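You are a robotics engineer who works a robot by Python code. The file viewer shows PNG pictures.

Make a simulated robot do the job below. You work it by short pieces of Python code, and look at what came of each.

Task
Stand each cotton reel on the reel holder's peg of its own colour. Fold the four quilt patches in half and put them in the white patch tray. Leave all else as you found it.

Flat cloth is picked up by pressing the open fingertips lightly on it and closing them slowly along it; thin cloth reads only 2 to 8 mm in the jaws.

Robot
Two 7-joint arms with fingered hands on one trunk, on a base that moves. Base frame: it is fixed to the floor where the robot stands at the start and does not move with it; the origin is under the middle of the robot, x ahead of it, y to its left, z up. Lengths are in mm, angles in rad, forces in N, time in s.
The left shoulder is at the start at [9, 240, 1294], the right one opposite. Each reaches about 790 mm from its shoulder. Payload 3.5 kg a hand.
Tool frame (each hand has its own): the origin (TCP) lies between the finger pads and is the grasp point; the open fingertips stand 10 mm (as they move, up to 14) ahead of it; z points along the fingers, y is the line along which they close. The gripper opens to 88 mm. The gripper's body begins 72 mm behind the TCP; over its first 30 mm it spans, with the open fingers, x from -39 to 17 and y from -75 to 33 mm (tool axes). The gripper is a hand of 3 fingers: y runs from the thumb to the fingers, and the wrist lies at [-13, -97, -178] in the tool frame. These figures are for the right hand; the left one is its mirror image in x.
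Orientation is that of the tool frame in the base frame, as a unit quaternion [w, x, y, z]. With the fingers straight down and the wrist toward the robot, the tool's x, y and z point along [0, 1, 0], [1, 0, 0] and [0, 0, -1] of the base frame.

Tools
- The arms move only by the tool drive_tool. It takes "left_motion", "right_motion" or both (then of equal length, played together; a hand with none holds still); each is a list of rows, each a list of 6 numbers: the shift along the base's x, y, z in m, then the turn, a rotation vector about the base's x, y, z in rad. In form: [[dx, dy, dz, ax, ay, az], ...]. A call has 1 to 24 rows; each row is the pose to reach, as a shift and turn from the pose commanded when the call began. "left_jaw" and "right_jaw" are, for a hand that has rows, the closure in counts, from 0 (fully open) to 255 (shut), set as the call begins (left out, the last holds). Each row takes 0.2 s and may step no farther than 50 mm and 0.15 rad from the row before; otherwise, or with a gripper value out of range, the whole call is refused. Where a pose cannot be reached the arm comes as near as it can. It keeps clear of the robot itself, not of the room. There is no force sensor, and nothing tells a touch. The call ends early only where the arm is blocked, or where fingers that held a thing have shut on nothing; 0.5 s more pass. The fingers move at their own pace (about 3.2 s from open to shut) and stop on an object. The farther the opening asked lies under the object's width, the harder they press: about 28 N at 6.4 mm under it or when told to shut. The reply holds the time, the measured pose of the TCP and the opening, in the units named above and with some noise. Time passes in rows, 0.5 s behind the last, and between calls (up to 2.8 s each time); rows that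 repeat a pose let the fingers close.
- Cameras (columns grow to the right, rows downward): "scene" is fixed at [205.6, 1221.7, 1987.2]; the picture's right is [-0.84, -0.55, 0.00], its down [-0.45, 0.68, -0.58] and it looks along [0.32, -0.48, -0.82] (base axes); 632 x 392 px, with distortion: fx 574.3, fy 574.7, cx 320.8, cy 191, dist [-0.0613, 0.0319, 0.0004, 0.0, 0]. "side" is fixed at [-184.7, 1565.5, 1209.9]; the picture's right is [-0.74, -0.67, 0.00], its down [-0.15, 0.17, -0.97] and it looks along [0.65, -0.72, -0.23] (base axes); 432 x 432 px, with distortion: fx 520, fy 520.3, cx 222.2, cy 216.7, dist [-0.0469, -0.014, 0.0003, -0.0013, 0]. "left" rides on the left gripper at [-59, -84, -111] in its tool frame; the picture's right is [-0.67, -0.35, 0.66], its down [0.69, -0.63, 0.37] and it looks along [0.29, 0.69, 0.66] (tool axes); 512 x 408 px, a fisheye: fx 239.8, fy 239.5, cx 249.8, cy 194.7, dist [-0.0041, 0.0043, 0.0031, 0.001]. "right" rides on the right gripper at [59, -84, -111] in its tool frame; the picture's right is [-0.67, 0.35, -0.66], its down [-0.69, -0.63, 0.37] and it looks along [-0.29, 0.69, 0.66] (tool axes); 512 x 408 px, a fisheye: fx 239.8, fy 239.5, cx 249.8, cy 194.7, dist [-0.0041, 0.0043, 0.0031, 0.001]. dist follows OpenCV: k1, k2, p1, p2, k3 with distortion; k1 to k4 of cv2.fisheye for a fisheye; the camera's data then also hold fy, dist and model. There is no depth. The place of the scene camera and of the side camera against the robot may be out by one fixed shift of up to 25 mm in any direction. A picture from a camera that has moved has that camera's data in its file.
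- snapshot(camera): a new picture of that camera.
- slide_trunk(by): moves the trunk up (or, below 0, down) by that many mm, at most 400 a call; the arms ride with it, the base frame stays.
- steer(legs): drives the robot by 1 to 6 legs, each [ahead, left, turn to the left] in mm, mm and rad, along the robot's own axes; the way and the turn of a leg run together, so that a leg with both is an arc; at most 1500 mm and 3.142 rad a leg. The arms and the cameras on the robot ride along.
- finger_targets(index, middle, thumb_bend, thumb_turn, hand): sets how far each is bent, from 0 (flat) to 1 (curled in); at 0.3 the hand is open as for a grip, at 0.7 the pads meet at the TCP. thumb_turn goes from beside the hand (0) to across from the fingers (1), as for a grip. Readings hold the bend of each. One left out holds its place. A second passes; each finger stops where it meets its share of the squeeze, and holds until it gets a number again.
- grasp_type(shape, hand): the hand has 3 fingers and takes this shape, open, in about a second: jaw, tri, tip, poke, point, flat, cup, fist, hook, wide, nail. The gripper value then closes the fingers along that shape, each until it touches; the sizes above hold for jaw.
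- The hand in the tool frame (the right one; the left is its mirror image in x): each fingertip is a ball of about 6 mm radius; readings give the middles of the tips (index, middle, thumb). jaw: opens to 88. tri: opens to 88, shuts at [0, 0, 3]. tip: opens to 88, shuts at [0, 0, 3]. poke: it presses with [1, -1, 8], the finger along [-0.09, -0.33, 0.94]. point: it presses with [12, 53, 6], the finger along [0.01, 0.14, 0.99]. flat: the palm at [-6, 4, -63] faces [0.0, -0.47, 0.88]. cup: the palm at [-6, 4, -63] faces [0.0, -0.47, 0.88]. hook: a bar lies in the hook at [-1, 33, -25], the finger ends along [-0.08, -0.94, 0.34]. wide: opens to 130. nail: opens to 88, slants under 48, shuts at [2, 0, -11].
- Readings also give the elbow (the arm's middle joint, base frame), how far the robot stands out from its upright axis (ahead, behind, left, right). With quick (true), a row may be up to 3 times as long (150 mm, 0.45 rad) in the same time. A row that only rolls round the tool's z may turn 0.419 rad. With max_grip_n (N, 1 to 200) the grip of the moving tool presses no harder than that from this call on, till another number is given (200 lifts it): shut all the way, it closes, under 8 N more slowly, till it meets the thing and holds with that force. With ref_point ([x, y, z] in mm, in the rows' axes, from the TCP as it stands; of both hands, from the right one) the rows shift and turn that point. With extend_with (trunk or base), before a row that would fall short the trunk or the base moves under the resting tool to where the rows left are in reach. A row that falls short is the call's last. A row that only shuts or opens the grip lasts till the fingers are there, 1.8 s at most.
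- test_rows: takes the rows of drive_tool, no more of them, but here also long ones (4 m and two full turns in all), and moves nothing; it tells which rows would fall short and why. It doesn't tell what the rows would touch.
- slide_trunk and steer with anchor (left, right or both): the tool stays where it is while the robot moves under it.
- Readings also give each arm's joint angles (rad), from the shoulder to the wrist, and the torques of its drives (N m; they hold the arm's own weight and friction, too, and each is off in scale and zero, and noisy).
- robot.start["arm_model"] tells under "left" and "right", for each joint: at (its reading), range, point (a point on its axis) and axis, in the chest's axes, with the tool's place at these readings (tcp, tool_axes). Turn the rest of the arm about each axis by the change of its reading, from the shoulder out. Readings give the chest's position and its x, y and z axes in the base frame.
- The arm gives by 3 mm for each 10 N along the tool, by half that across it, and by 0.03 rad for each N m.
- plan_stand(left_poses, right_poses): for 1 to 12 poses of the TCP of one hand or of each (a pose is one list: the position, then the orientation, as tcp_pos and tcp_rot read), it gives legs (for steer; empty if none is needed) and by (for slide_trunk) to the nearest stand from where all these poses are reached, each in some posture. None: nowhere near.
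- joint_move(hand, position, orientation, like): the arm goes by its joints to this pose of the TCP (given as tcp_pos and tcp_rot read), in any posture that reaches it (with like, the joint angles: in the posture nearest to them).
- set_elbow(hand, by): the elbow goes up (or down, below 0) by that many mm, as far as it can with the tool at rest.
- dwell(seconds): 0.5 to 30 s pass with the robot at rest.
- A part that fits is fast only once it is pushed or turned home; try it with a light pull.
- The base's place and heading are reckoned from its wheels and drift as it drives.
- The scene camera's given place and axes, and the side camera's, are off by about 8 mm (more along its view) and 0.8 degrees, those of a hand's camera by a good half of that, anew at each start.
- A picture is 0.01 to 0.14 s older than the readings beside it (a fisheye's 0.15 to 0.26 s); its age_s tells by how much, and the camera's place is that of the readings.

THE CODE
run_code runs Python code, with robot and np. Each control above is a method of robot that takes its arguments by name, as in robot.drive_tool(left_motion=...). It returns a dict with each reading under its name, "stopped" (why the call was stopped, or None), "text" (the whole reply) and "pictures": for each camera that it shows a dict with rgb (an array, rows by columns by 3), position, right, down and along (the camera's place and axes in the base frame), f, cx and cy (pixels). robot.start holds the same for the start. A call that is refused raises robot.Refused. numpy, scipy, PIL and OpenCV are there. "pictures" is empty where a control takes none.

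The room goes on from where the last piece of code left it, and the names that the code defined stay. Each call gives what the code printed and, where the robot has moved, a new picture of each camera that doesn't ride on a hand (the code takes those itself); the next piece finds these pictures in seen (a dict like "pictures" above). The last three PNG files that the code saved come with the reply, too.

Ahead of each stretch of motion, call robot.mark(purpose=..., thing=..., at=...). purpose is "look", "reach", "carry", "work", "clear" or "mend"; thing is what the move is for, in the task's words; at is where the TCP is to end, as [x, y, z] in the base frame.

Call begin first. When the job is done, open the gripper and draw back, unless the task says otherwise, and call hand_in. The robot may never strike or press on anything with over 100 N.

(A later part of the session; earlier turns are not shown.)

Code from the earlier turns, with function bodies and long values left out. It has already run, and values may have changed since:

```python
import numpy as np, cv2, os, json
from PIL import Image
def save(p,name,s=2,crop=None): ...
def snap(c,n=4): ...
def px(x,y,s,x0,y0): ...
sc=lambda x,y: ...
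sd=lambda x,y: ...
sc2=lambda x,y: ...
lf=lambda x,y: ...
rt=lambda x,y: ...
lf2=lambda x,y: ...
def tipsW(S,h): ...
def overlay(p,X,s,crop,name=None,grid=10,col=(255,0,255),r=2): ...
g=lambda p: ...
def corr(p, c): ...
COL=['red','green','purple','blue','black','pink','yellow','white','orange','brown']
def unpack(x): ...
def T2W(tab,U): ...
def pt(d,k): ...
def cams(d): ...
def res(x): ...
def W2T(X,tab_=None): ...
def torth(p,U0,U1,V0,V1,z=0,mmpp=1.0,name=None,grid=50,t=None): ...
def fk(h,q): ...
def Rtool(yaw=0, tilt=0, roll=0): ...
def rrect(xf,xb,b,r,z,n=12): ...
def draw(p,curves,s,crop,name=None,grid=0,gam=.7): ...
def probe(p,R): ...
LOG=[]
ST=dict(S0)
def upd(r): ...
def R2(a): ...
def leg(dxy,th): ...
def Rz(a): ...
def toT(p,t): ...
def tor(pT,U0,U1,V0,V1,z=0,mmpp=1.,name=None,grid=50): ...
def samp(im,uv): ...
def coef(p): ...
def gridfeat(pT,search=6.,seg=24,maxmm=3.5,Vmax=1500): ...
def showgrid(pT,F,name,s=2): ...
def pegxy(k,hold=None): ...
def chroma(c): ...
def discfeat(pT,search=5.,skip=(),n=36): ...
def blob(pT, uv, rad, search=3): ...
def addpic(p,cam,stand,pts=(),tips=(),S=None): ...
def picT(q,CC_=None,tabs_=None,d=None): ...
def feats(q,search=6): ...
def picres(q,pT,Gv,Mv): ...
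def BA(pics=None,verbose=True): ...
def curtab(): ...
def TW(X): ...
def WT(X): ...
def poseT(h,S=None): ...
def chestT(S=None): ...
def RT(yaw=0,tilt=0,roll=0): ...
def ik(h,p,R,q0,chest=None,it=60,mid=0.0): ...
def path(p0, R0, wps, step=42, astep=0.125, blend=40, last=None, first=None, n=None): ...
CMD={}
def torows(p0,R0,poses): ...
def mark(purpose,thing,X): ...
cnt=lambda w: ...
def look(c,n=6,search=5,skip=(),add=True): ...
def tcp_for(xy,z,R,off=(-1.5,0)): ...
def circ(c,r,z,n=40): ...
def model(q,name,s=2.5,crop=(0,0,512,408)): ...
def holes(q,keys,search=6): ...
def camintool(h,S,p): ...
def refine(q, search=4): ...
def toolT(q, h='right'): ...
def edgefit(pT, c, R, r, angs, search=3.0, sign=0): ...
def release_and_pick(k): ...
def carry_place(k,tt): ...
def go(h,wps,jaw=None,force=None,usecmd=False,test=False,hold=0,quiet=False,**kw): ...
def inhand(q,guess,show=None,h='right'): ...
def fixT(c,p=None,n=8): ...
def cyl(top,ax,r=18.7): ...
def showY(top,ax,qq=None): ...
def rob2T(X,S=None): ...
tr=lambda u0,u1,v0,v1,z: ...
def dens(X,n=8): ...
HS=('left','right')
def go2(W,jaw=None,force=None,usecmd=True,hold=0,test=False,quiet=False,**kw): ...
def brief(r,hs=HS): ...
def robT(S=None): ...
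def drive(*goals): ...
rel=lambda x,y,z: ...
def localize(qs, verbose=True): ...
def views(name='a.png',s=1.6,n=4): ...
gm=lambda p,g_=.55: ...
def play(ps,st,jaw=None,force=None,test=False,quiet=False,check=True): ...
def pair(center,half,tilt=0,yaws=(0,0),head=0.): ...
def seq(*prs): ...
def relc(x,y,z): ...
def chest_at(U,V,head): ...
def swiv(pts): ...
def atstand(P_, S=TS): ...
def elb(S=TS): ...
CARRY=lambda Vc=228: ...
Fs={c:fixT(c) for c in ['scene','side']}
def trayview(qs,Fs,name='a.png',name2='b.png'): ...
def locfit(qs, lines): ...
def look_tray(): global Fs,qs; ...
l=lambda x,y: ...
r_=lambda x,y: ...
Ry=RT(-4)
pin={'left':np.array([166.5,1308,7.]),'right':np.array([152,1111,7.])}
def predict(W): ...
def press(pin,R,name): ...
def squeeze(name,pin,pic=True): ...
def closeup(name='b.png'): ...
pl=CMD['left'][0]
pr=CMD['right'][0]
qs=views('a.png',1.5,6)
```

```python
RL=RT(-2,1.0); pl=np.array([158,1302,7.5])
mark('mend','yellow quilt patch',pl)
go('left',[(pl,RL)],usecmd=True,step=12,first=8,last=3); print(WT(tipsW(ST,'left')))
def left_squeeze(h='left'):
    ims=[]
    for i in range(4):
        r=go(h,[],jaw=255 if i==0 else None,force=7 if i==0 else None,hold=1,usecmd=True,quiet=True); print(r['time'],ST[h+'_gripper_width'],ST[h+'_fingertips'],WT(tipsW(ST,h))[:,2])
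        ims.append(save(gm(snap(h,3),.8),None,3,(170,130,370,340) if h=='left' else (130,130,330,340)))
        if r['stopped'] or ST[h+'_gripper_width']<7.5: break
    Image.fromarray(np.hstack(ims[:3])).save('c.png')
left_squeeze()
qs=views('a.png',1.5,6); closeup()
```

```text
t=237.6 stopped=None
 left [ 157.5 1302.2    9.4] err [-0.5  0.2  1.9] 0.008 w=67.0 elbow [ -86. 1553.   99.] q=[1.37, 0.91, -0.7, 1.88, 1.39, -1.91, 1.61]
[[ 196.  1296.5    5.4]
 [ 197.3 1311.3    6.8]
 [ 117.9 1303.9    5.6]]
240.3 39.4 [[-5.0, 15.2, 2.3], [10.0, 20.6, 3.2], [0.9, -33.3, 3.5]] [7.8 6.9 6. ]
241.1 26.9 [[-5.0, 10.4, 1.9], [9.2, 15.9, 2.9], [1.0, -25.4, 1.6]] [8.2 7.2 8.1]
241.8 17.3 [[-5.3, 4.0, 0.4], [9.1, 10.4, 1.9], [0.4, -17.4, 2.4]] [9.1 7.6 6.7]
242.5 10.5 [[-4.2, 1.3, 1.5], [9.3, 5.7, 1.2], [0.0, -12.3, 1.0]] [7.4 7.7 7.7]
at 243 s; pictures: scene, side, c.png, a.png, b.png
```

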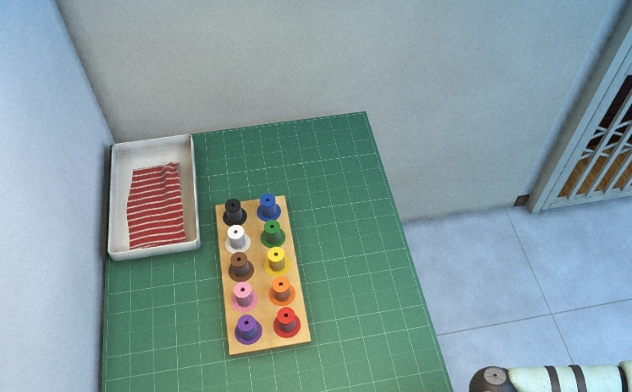

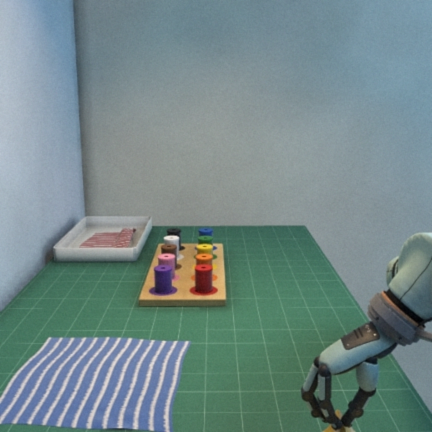

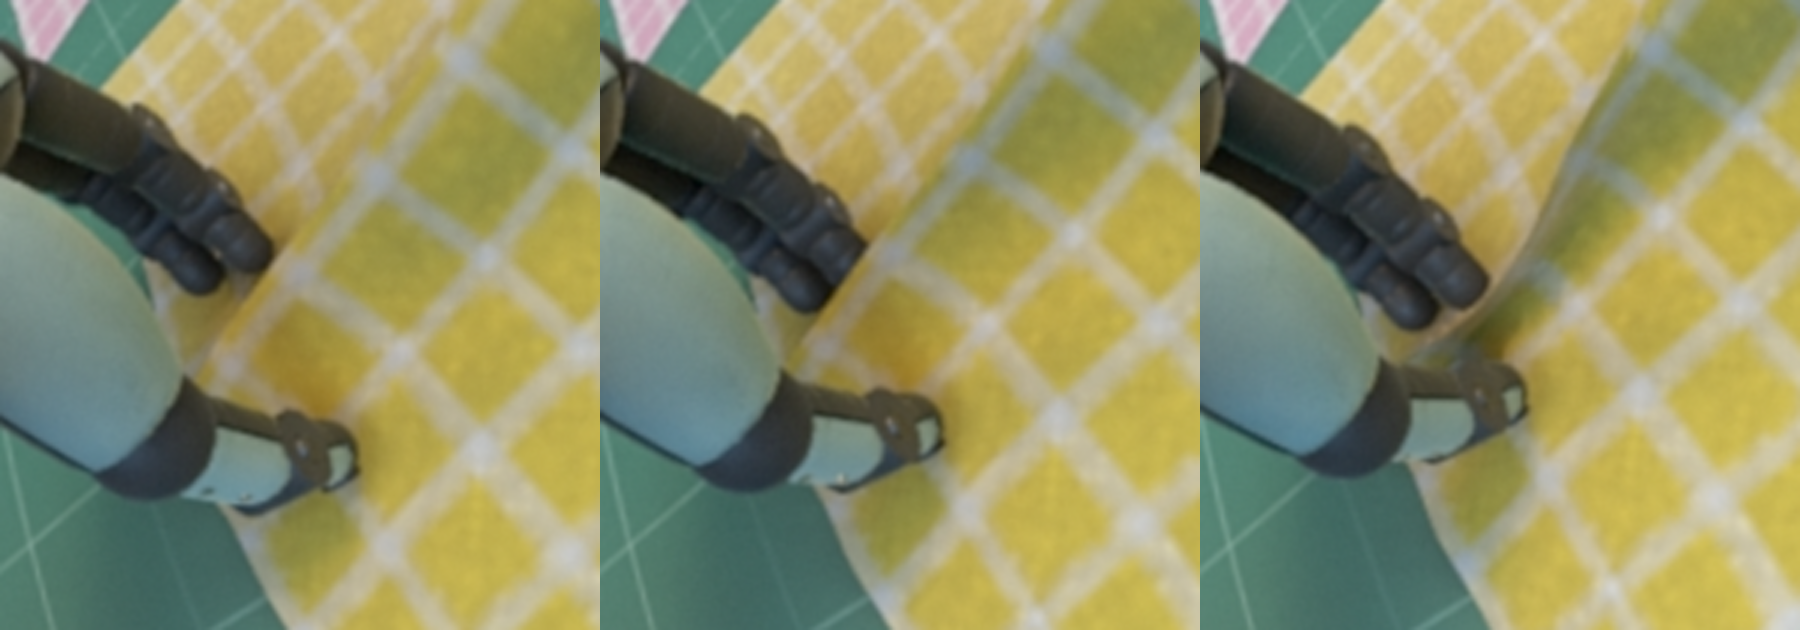

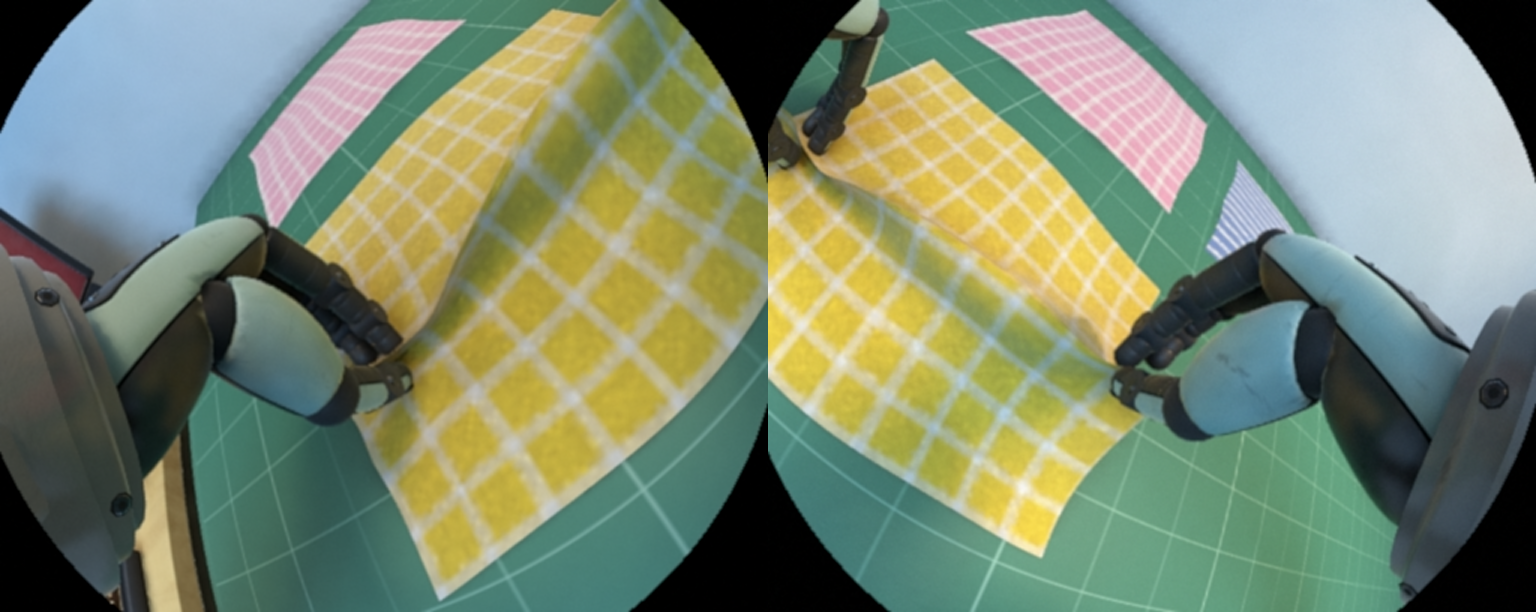

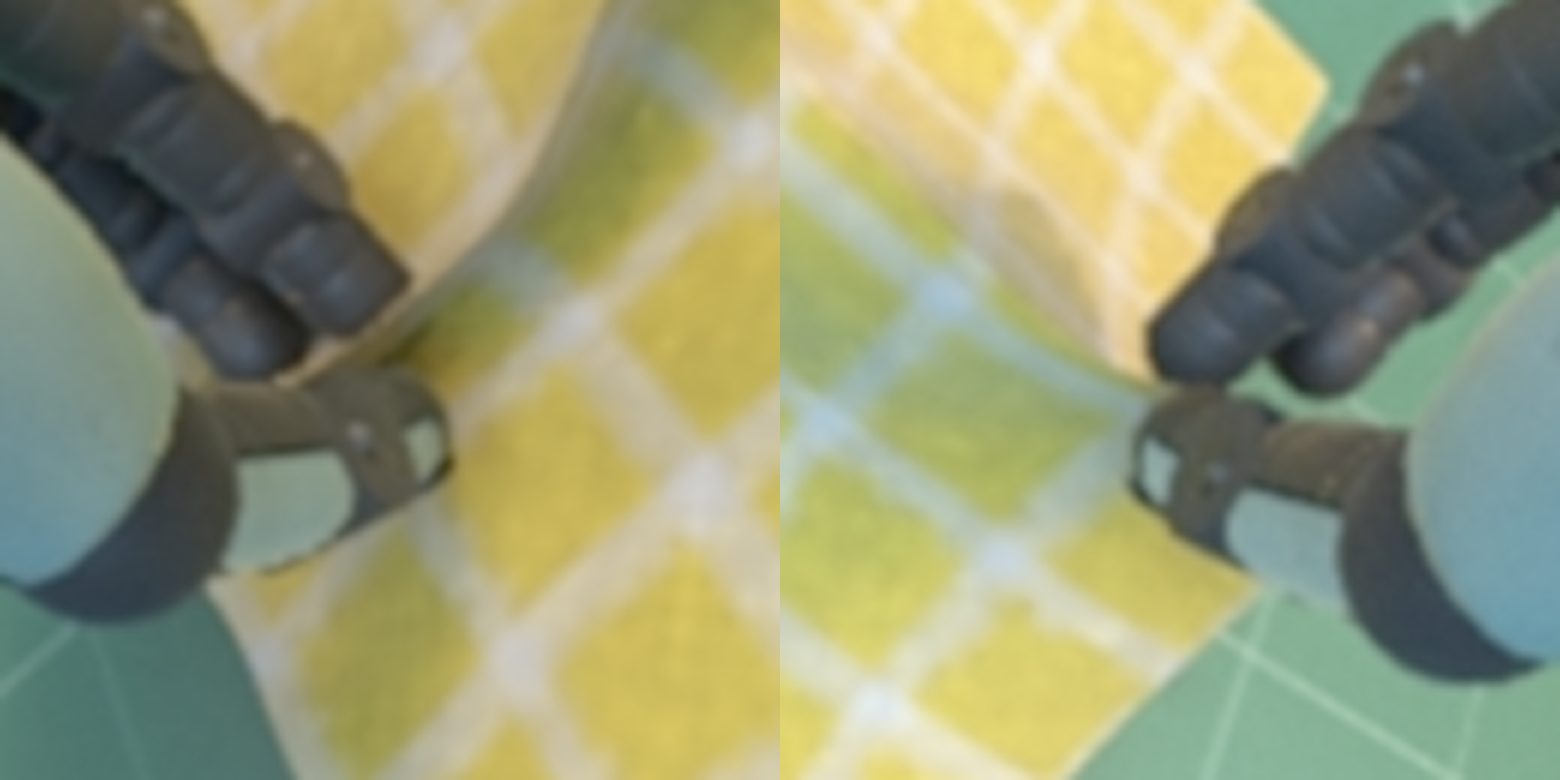

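```python
HALF=95
mark('work','yellow quilt patch',[175,1112,160])
go2({'left':[(np.array([158,1302,16.]),RL),(np.array([160,1301,60.]),RT(-2,0)),(np.array([185,1295,165.]),RT(-3,12))],'right':[(np.array([151,1111,62.]),Ry),(np.array([155,1110,75.]),Ry),(np.array([185,1105,165.]),RT(0,12))]},first=2,step=20,last=9,blend=[6,25])
for h in HS: print(ST[h+'_fingertips'])
qs=views('a.png',1.5)
```

```text
t=245.5 stopped=None
 left [ 184.9 1295.4  164.2] err [-0.1  0.4 -0.8] 0.004 w=0.7 elbow [ -61. 1534.  173.] q=[1.66, 0.92, -0.61, 1.8, 1.52, -2.05, 1.6]
 right [ 185.3 1103.6  164.3] err [ 0.3 -1.4 -0.7] 0.005 w=11.2 elbow [-36. 857. 177.] q=[1.77, 0.69, -0.7, 1.69, 1.47, -2.19, 1.8]
[[-6.0, 0.9, 3.6], [8.9, 0.2, 1.8], [-1.8, -9.3, 2.2]]
[[5.0, 6.0, 1.2], [-9.2, 16.3, 1.7], [-0.7, -5.1, 1.2]]
at 246 s; pictures: scene, side, a.png
```

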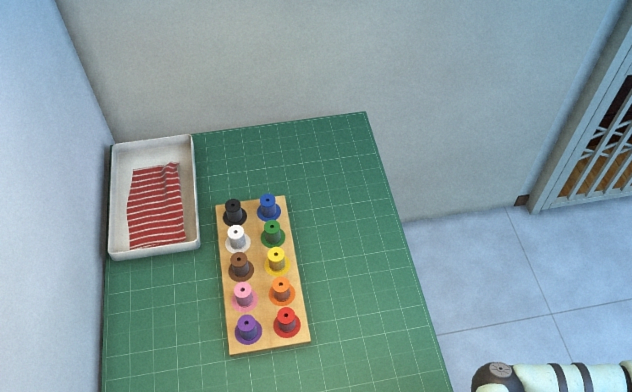

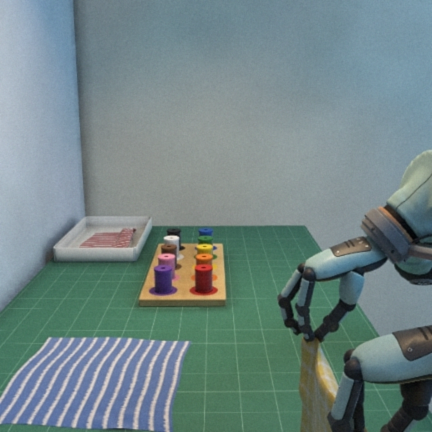

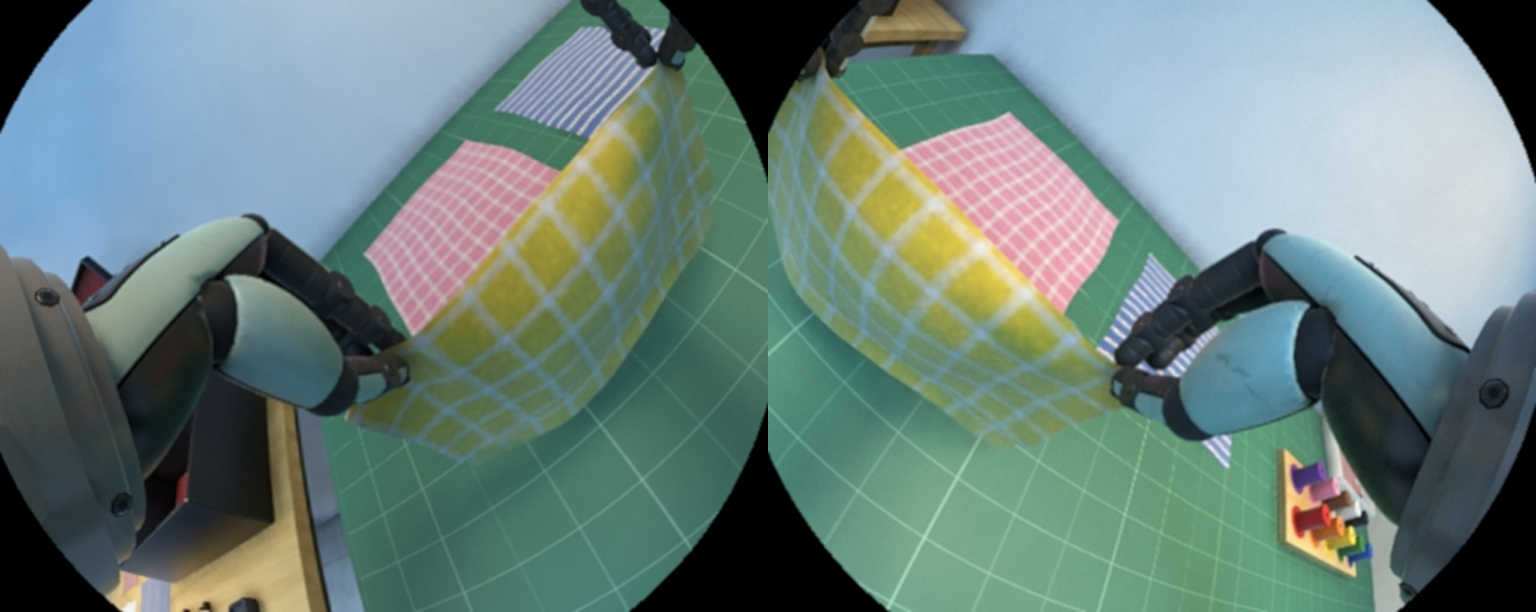

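```python
def to_tray(name):
    mark('carry',name,[545,135,28])
    go2(seq(atstand(pair((632,228,226),HALF,40,(-15,0)))),step=34,first=12,last=10); e=elb(); print(e,ST['stands out'])
    assert e['right'][1]>10 and min(e[h][2] for h in HS)>135
    drive((-234,345,-3.6))
def attray():
    global qs,Fs
    qs=[look(h,skip=COL,add=False) for h in HS]; Fs={c:fixT(c) for c in ['scene','side']}; trayview(qs,Fs)
to_tray('yellow quilt patch'); attray()
```

```text
t=249.5 stopped=None
 left [ 383.2 1180.9  224.7] err [ 0.4  0.5 -1.3] 0.006 w=0.7 elbow [ -26. 1386.  201.] q=[1.92, 0.47, -0.72, 0.86, 0.7, -0.92, 0.9]
 right [392.2 990.  225.4] err [-0.2 -0.6 -0.6] 0.002 w=11.2 elbow [-37. 850. 188.] q=[1.8, 0.72, -0.66, 1.01, 0.74, -0.99, 0.9]
{'left': array([234., 549., 201.]), 'right': array([196.,  14., 188.])} [900.0, 260.0, 310.0, 390.0]
robot at [-246.2  360.9] -6.33
t=254.3 stopped=None
 left [611.9 285.  224.3] w=0.7 elbow [229. 536. 201.] q=[1.92, 0.47, -0.72, 0.85, 0.7, -0.92, 0.89]
 right [599.3  94.2 224.9] w=11.2 elbow [157.   4. 189.] q=[1.8, 0.72, -0.66, 1.01, 0.74, -0.99, 0.9]
at 255 s; pictures: scene, side, a.png, b.png
```

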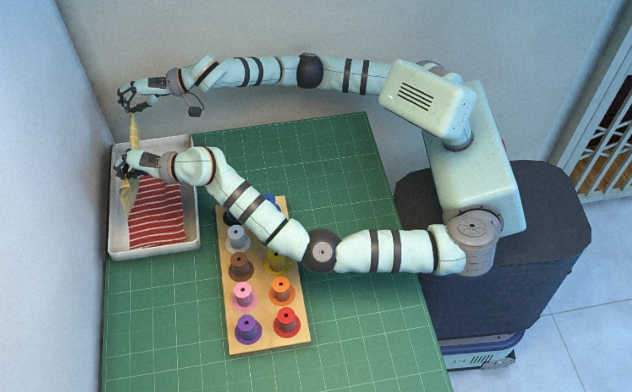

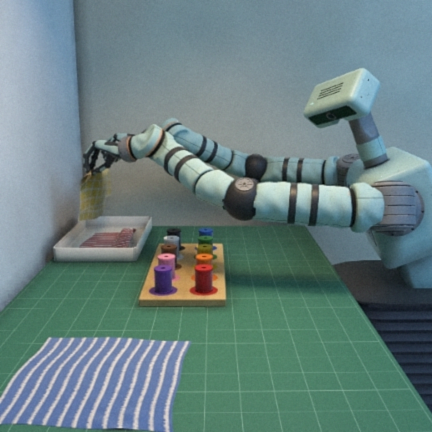

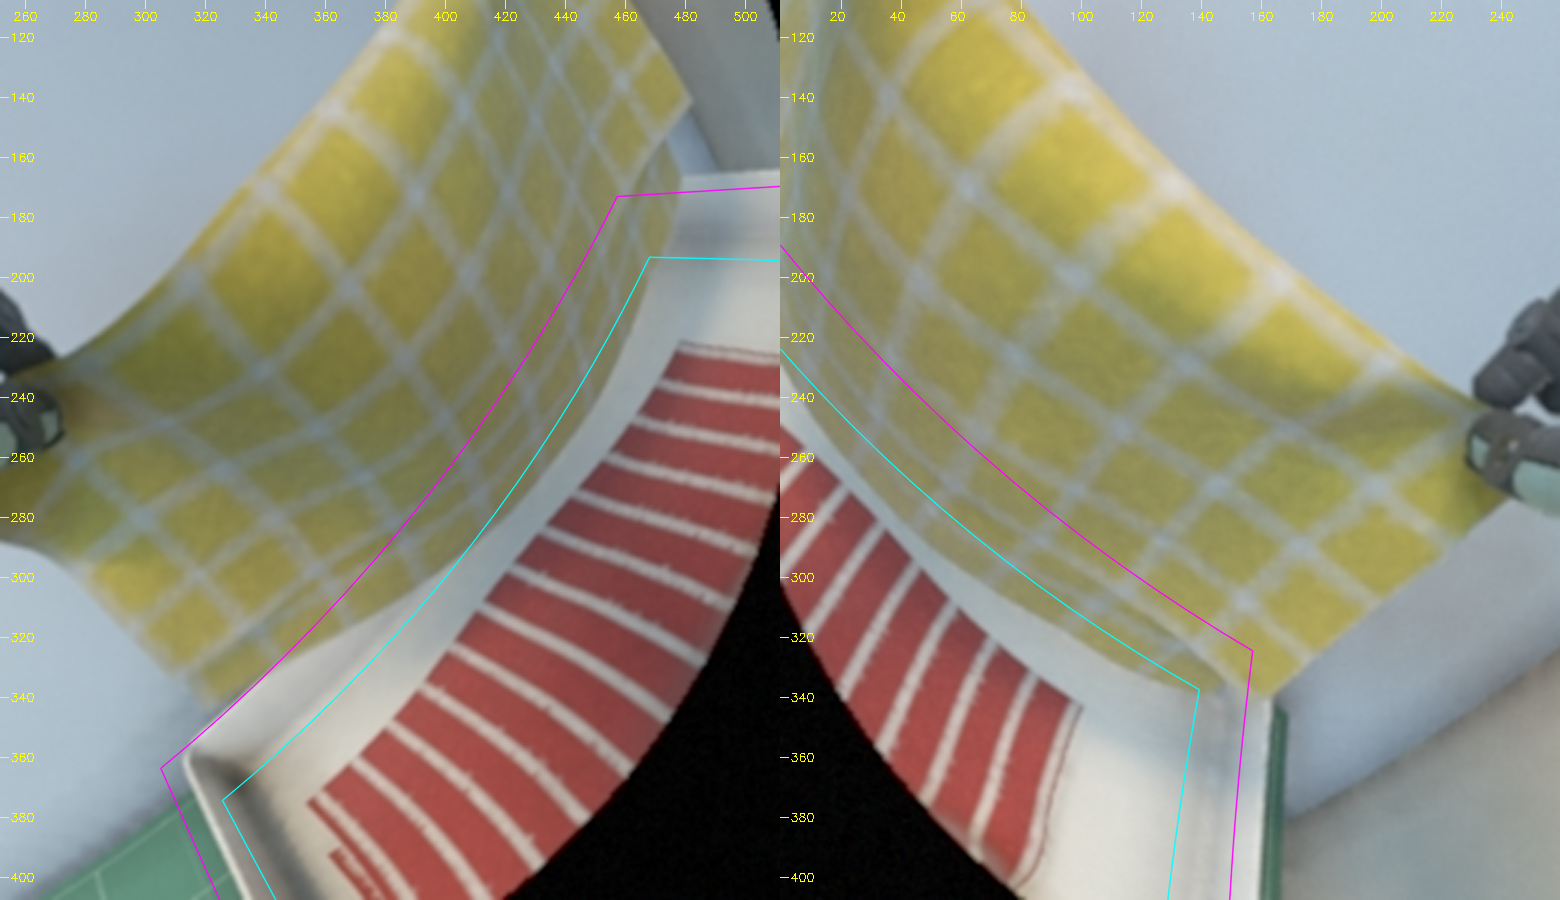

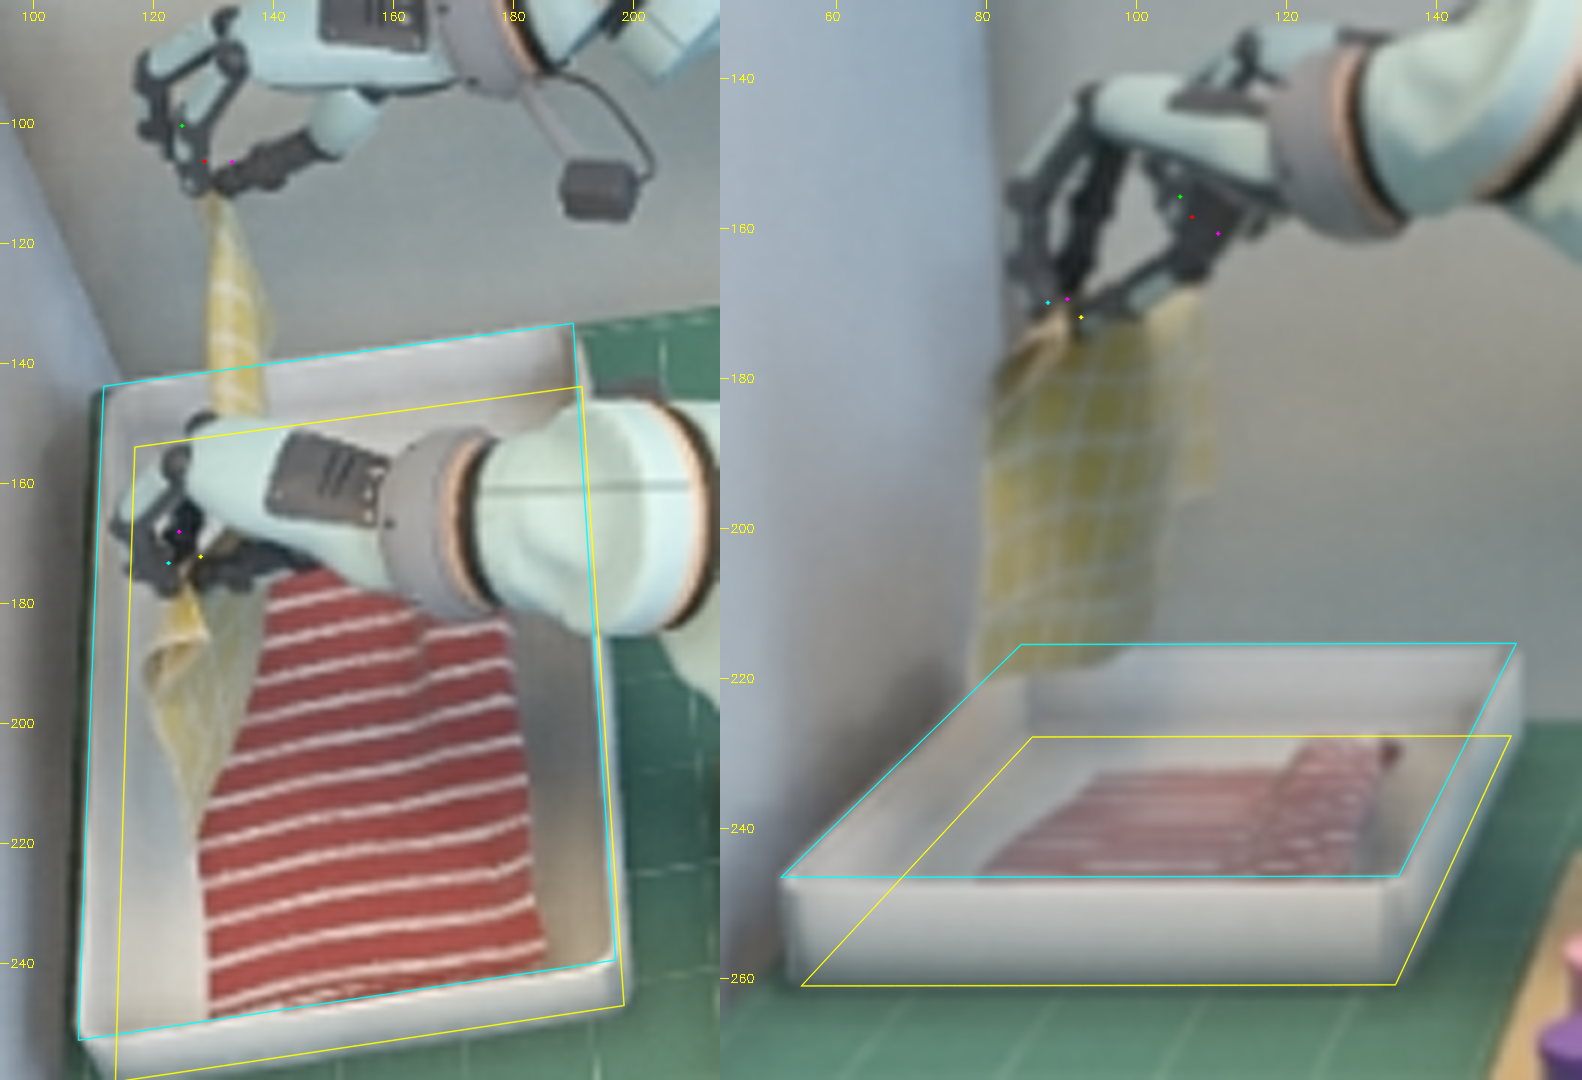

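```python
locfit(qs,[(0,(315,364),1,369,42),(0,(333,406),1,369,42),(1,(164,350),1,37,42),(1,(160,402),1,37,42),(0,(503,164.5),1,37,42),(0,(353.5,375),0,657,6),(0,(353.5,375),1,347,6),(0,(478,221.5),0,651,6),(0,(478,221.5),1,102,6),(1,(100.5,343),0,651,6),(1,(100.5,343),1,102,6)])
brief(ST)
print('near right',tri([(picT(qs[0]),(482.5,141)),(picT(qs[1]),(162.5,340))]))
print('far right',tri([(picT(qs[0]),(478,176)),(picT(qs[1]),(146,339))]))
print('far left',tri([(picT(qs[0]),(321.5,344)),(Fs['side'],(78,221))]))
Vc=222
W1=seq(pair((640,Vc,146),HALF,42,(-15,0)),pair((624,Vc,104),HALF,32,(-15,0)))
W2=seq(pair((640,Vc,146),HALF,42,(-15,0)),pair((624,Vc,104),HALF,32,(-15,0)),pair((592,Vc,99),HALF,22,(-13,0)),pair((560,Vc,62),HALF,9,(-10,0)),pair((545,Vc,27),HALF,0,(-8,0)))
go2(W2,test=True,step=25);
```

```text
moved [-1.4  3.   8.6] res [ 1.3  3.7 -3.1 -1.8 -0.1  0.5  0.4 -0.3  0.4 -0.2 -0.8] robot [-247.6  363.9   -5.8]
t=254.3 stopped=None
 left [611.1 295.4 224.3] err [0. 0. 0.] 0.000 w=0.7 elbow [226. 543. 201.] q=[1.92, 0.47, -0.72, 0.85, 0.7, -0.92, 0.89]
 right [600.2 104.5 224.9] err [0. 0. 0.] 0.000 w=11.2 elbow [159.  11. 189.] q=[1.8, 0.72, -0.66, 1.01, 0.74, -0.99, 0.9]
near right (array([604.7,  85.3, 117.2]), [[-2.2, -1.0], [-1.2, 2.7]])
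far right (array([648.5,  68.9,  56.1]), [[-2.4, -1.2], [-1.3, 2.7]])
far left (array([640.4, 332.6,  98.3]), [[0.3, 0.3], [-0.1, -0.1]])
13 every row is in reach
left fingertips at the last pose, as now bent (base frame): [[914.0, 719.0, 805.0], [906.0, 732.0, 806.0], [902.0, 719.0, 806.0]]
right fingertips at the last pose, as now bent (base frame): [[1035.0, 586.0, 806.0], [1051.0, 582.0, 806.0], [1030.0, 575.0, 807.0]]
at 255 s; pictures: scene, side
```

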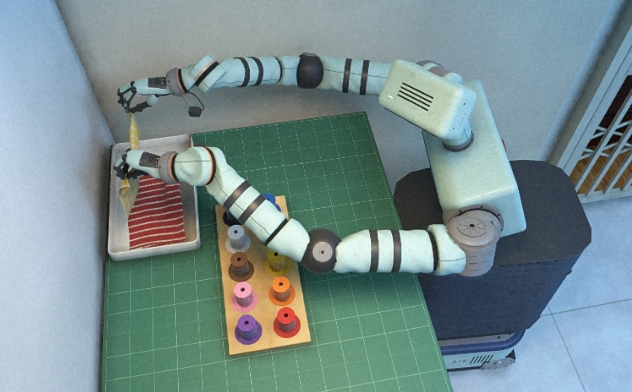

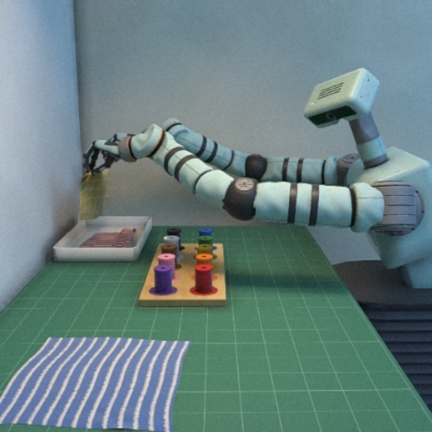

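```python
Vc=217
mark('carry','yellow quilt patch',[620,Vc-HALF,108])
go2(seq(pair((640,Vc,156),HALF,42,(-12,0)),pair((616,Vc,108),HALF,30,(-12,0))),step=20,first=8,last=8,blend=14)
look_tray()
```

```text
t=257.6 stopped=None
 left [615.7 312.3 108.5] err [-0.3  0.3  0.5] 0.002 w=0.7 elbow [222. 534. 155.] q=[1.79, 0.4, -0.7, 0.8, 0.62, -1.0, 0.99]
 right [615.6 121.3 108.1] err [-0.4 -0.7  0.1] 0.003 w=11.2 elbow [165.  37. 157.] q=[1.73, 0.6, -0.69, 0.82, 0.82, -0.87, 0.74]
at 258 s; pictures: scene, side, a.png, b.png
```

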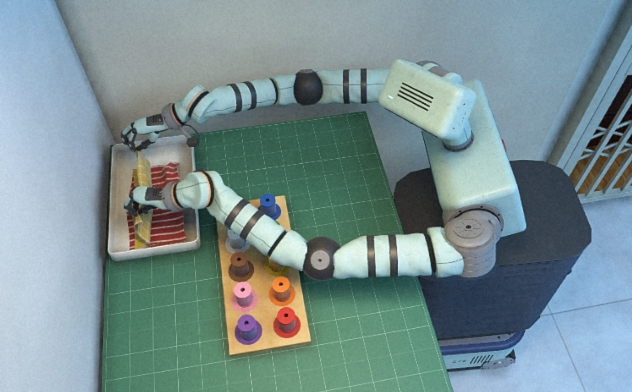

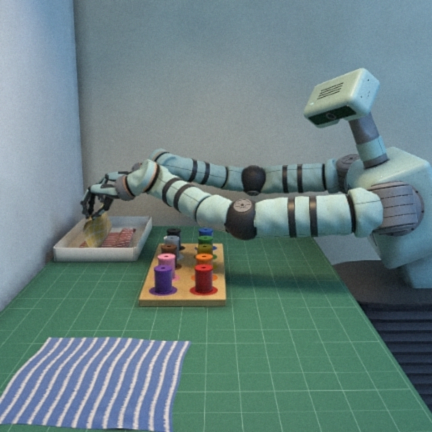

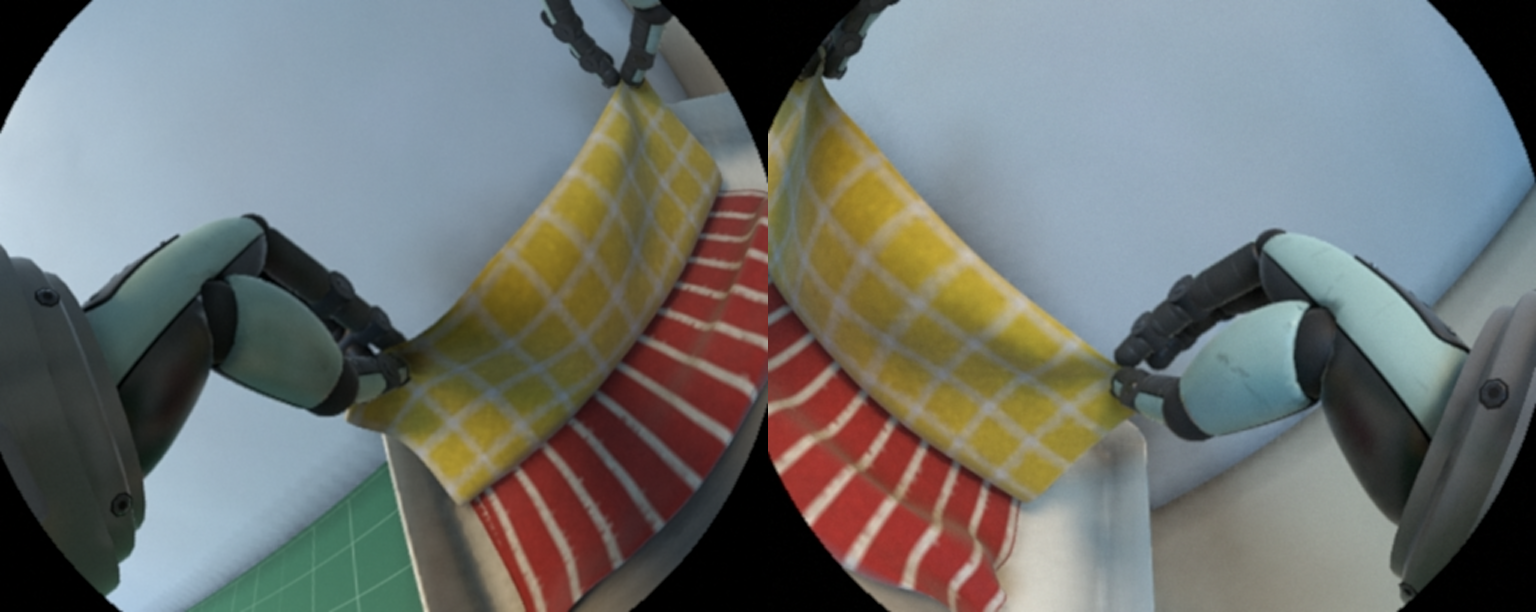

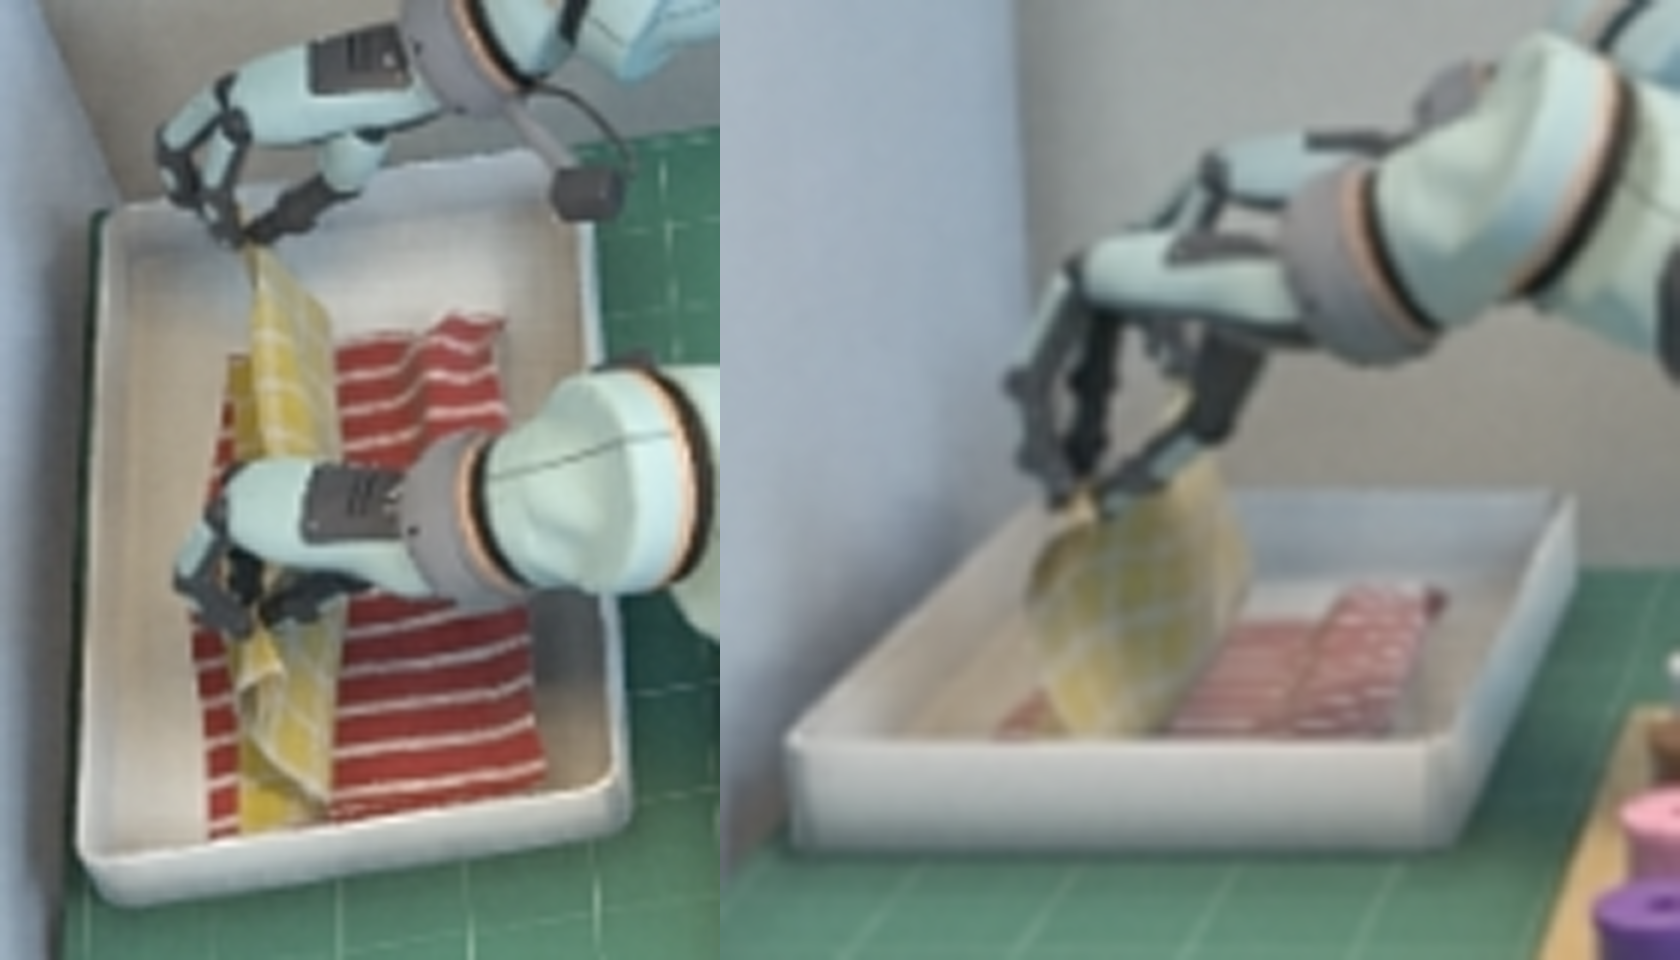

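```python
Lp,Rp_=picT(qs[0]),picT(qs[1])
sc3=lambda x,y:(x/6+95-.42,y/6+110-.42)
print('near right corner',tri([(Lp,l(722,180)),(Rp_,r_(1030,501))]),tri([(Fs['scene'],sc3(333,322)),(Rp_,r_(1030,501))]))
print('near left corner',tri([(Lp,l(463,504)),(Fs['scene'],sc3(330,805))]))
print('far left corner',onz(Fs['scene'],sc3(241,835),8))
Image.fromarray(np.hstack([save(gm(qs[0]['p'],.8),None,3,(220,40,510,360),20),save(gm(qs[1]['p'],.8),None,3,(0,40,270,360),20)])).save('a.png')
```

```text
near right corner (array([608.9,  98.5,  11.8]), [[-0.7, -0.3], [-0.4, 0.9]]) (array([602.4, 103.9,  21.7]), [[-0.0, -0.0], [-0.1, 0.0]])
near left corner (array([606.4, 348.2,  18.2]), [[-0.1, -0.4], [0.1, 0.1]])
far left corner [[644.1 349.2   8. ]]
at 258 s; pictures: a.png
```

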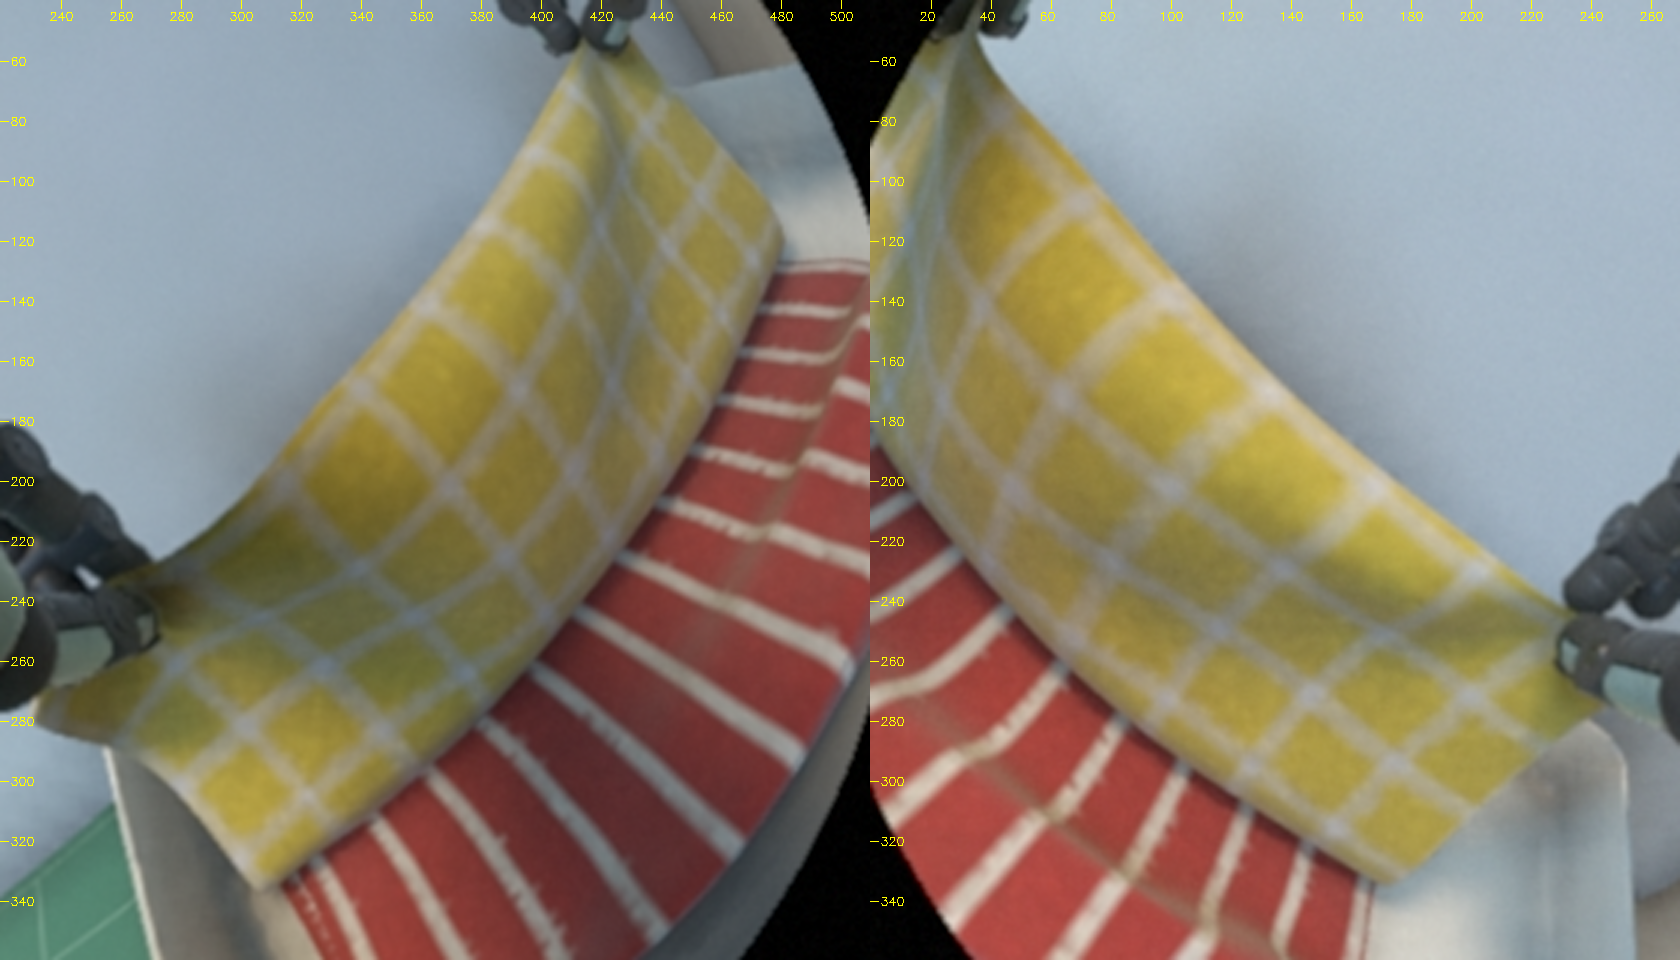

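```python
print(poseT('left'), poseT('right'))
```

```text
(array([615.7, 312.3, 108.5]), array([[ 0.2,  0.8,  0.5],
       [ 1. , -0.2, -0.1],
       [ 0. ,  0.5, -0.9]])) (array([615.6, 121.3, 108.1]), array([[ 0. ,  0.9,  0.5],
       [ 1. , -0. ,  0. ],
       [ 0. ,  0.5, -0.9]]))
at 258 s; pictures: none, as the robot has not moved
```

```python
mark('carry','yellow quilt patch',[543,Vc-HALF,27])
go2(seq(pair((582,Vc,100),HALF,20,(-12,0)),pair((555,Vc,62),HALF,8,(-10,0)),pair((543,Vc,27),HALF,-2,(-8,0))),step=16,first=8,last=6,blend=14)
print(elb())
look_tray()
```

```text
t=260.3 stopped=None
 left [543.3 312.3  27.4] err [0.3 0.3 0.4] 0.002 w=0.7 elbow [215. 497. 165.] q=[1.84, 0.28, -0.61, 0.6, 1.04, -1.52, 0.98]
 right [543.  121.6  27.6] err [-0.  -0.4  0.6] 0.004 w=11.2 elbow [170.  54. 159.] q=[1.75, 0.55, -0.64, 0.7, 1.24, -1.46, 0.71]
{'left': array([225., 504., 165.]), 'right': array([203.,  59., 159.])}
at 260 s; pictures: scene, side, a.png, b.png
```

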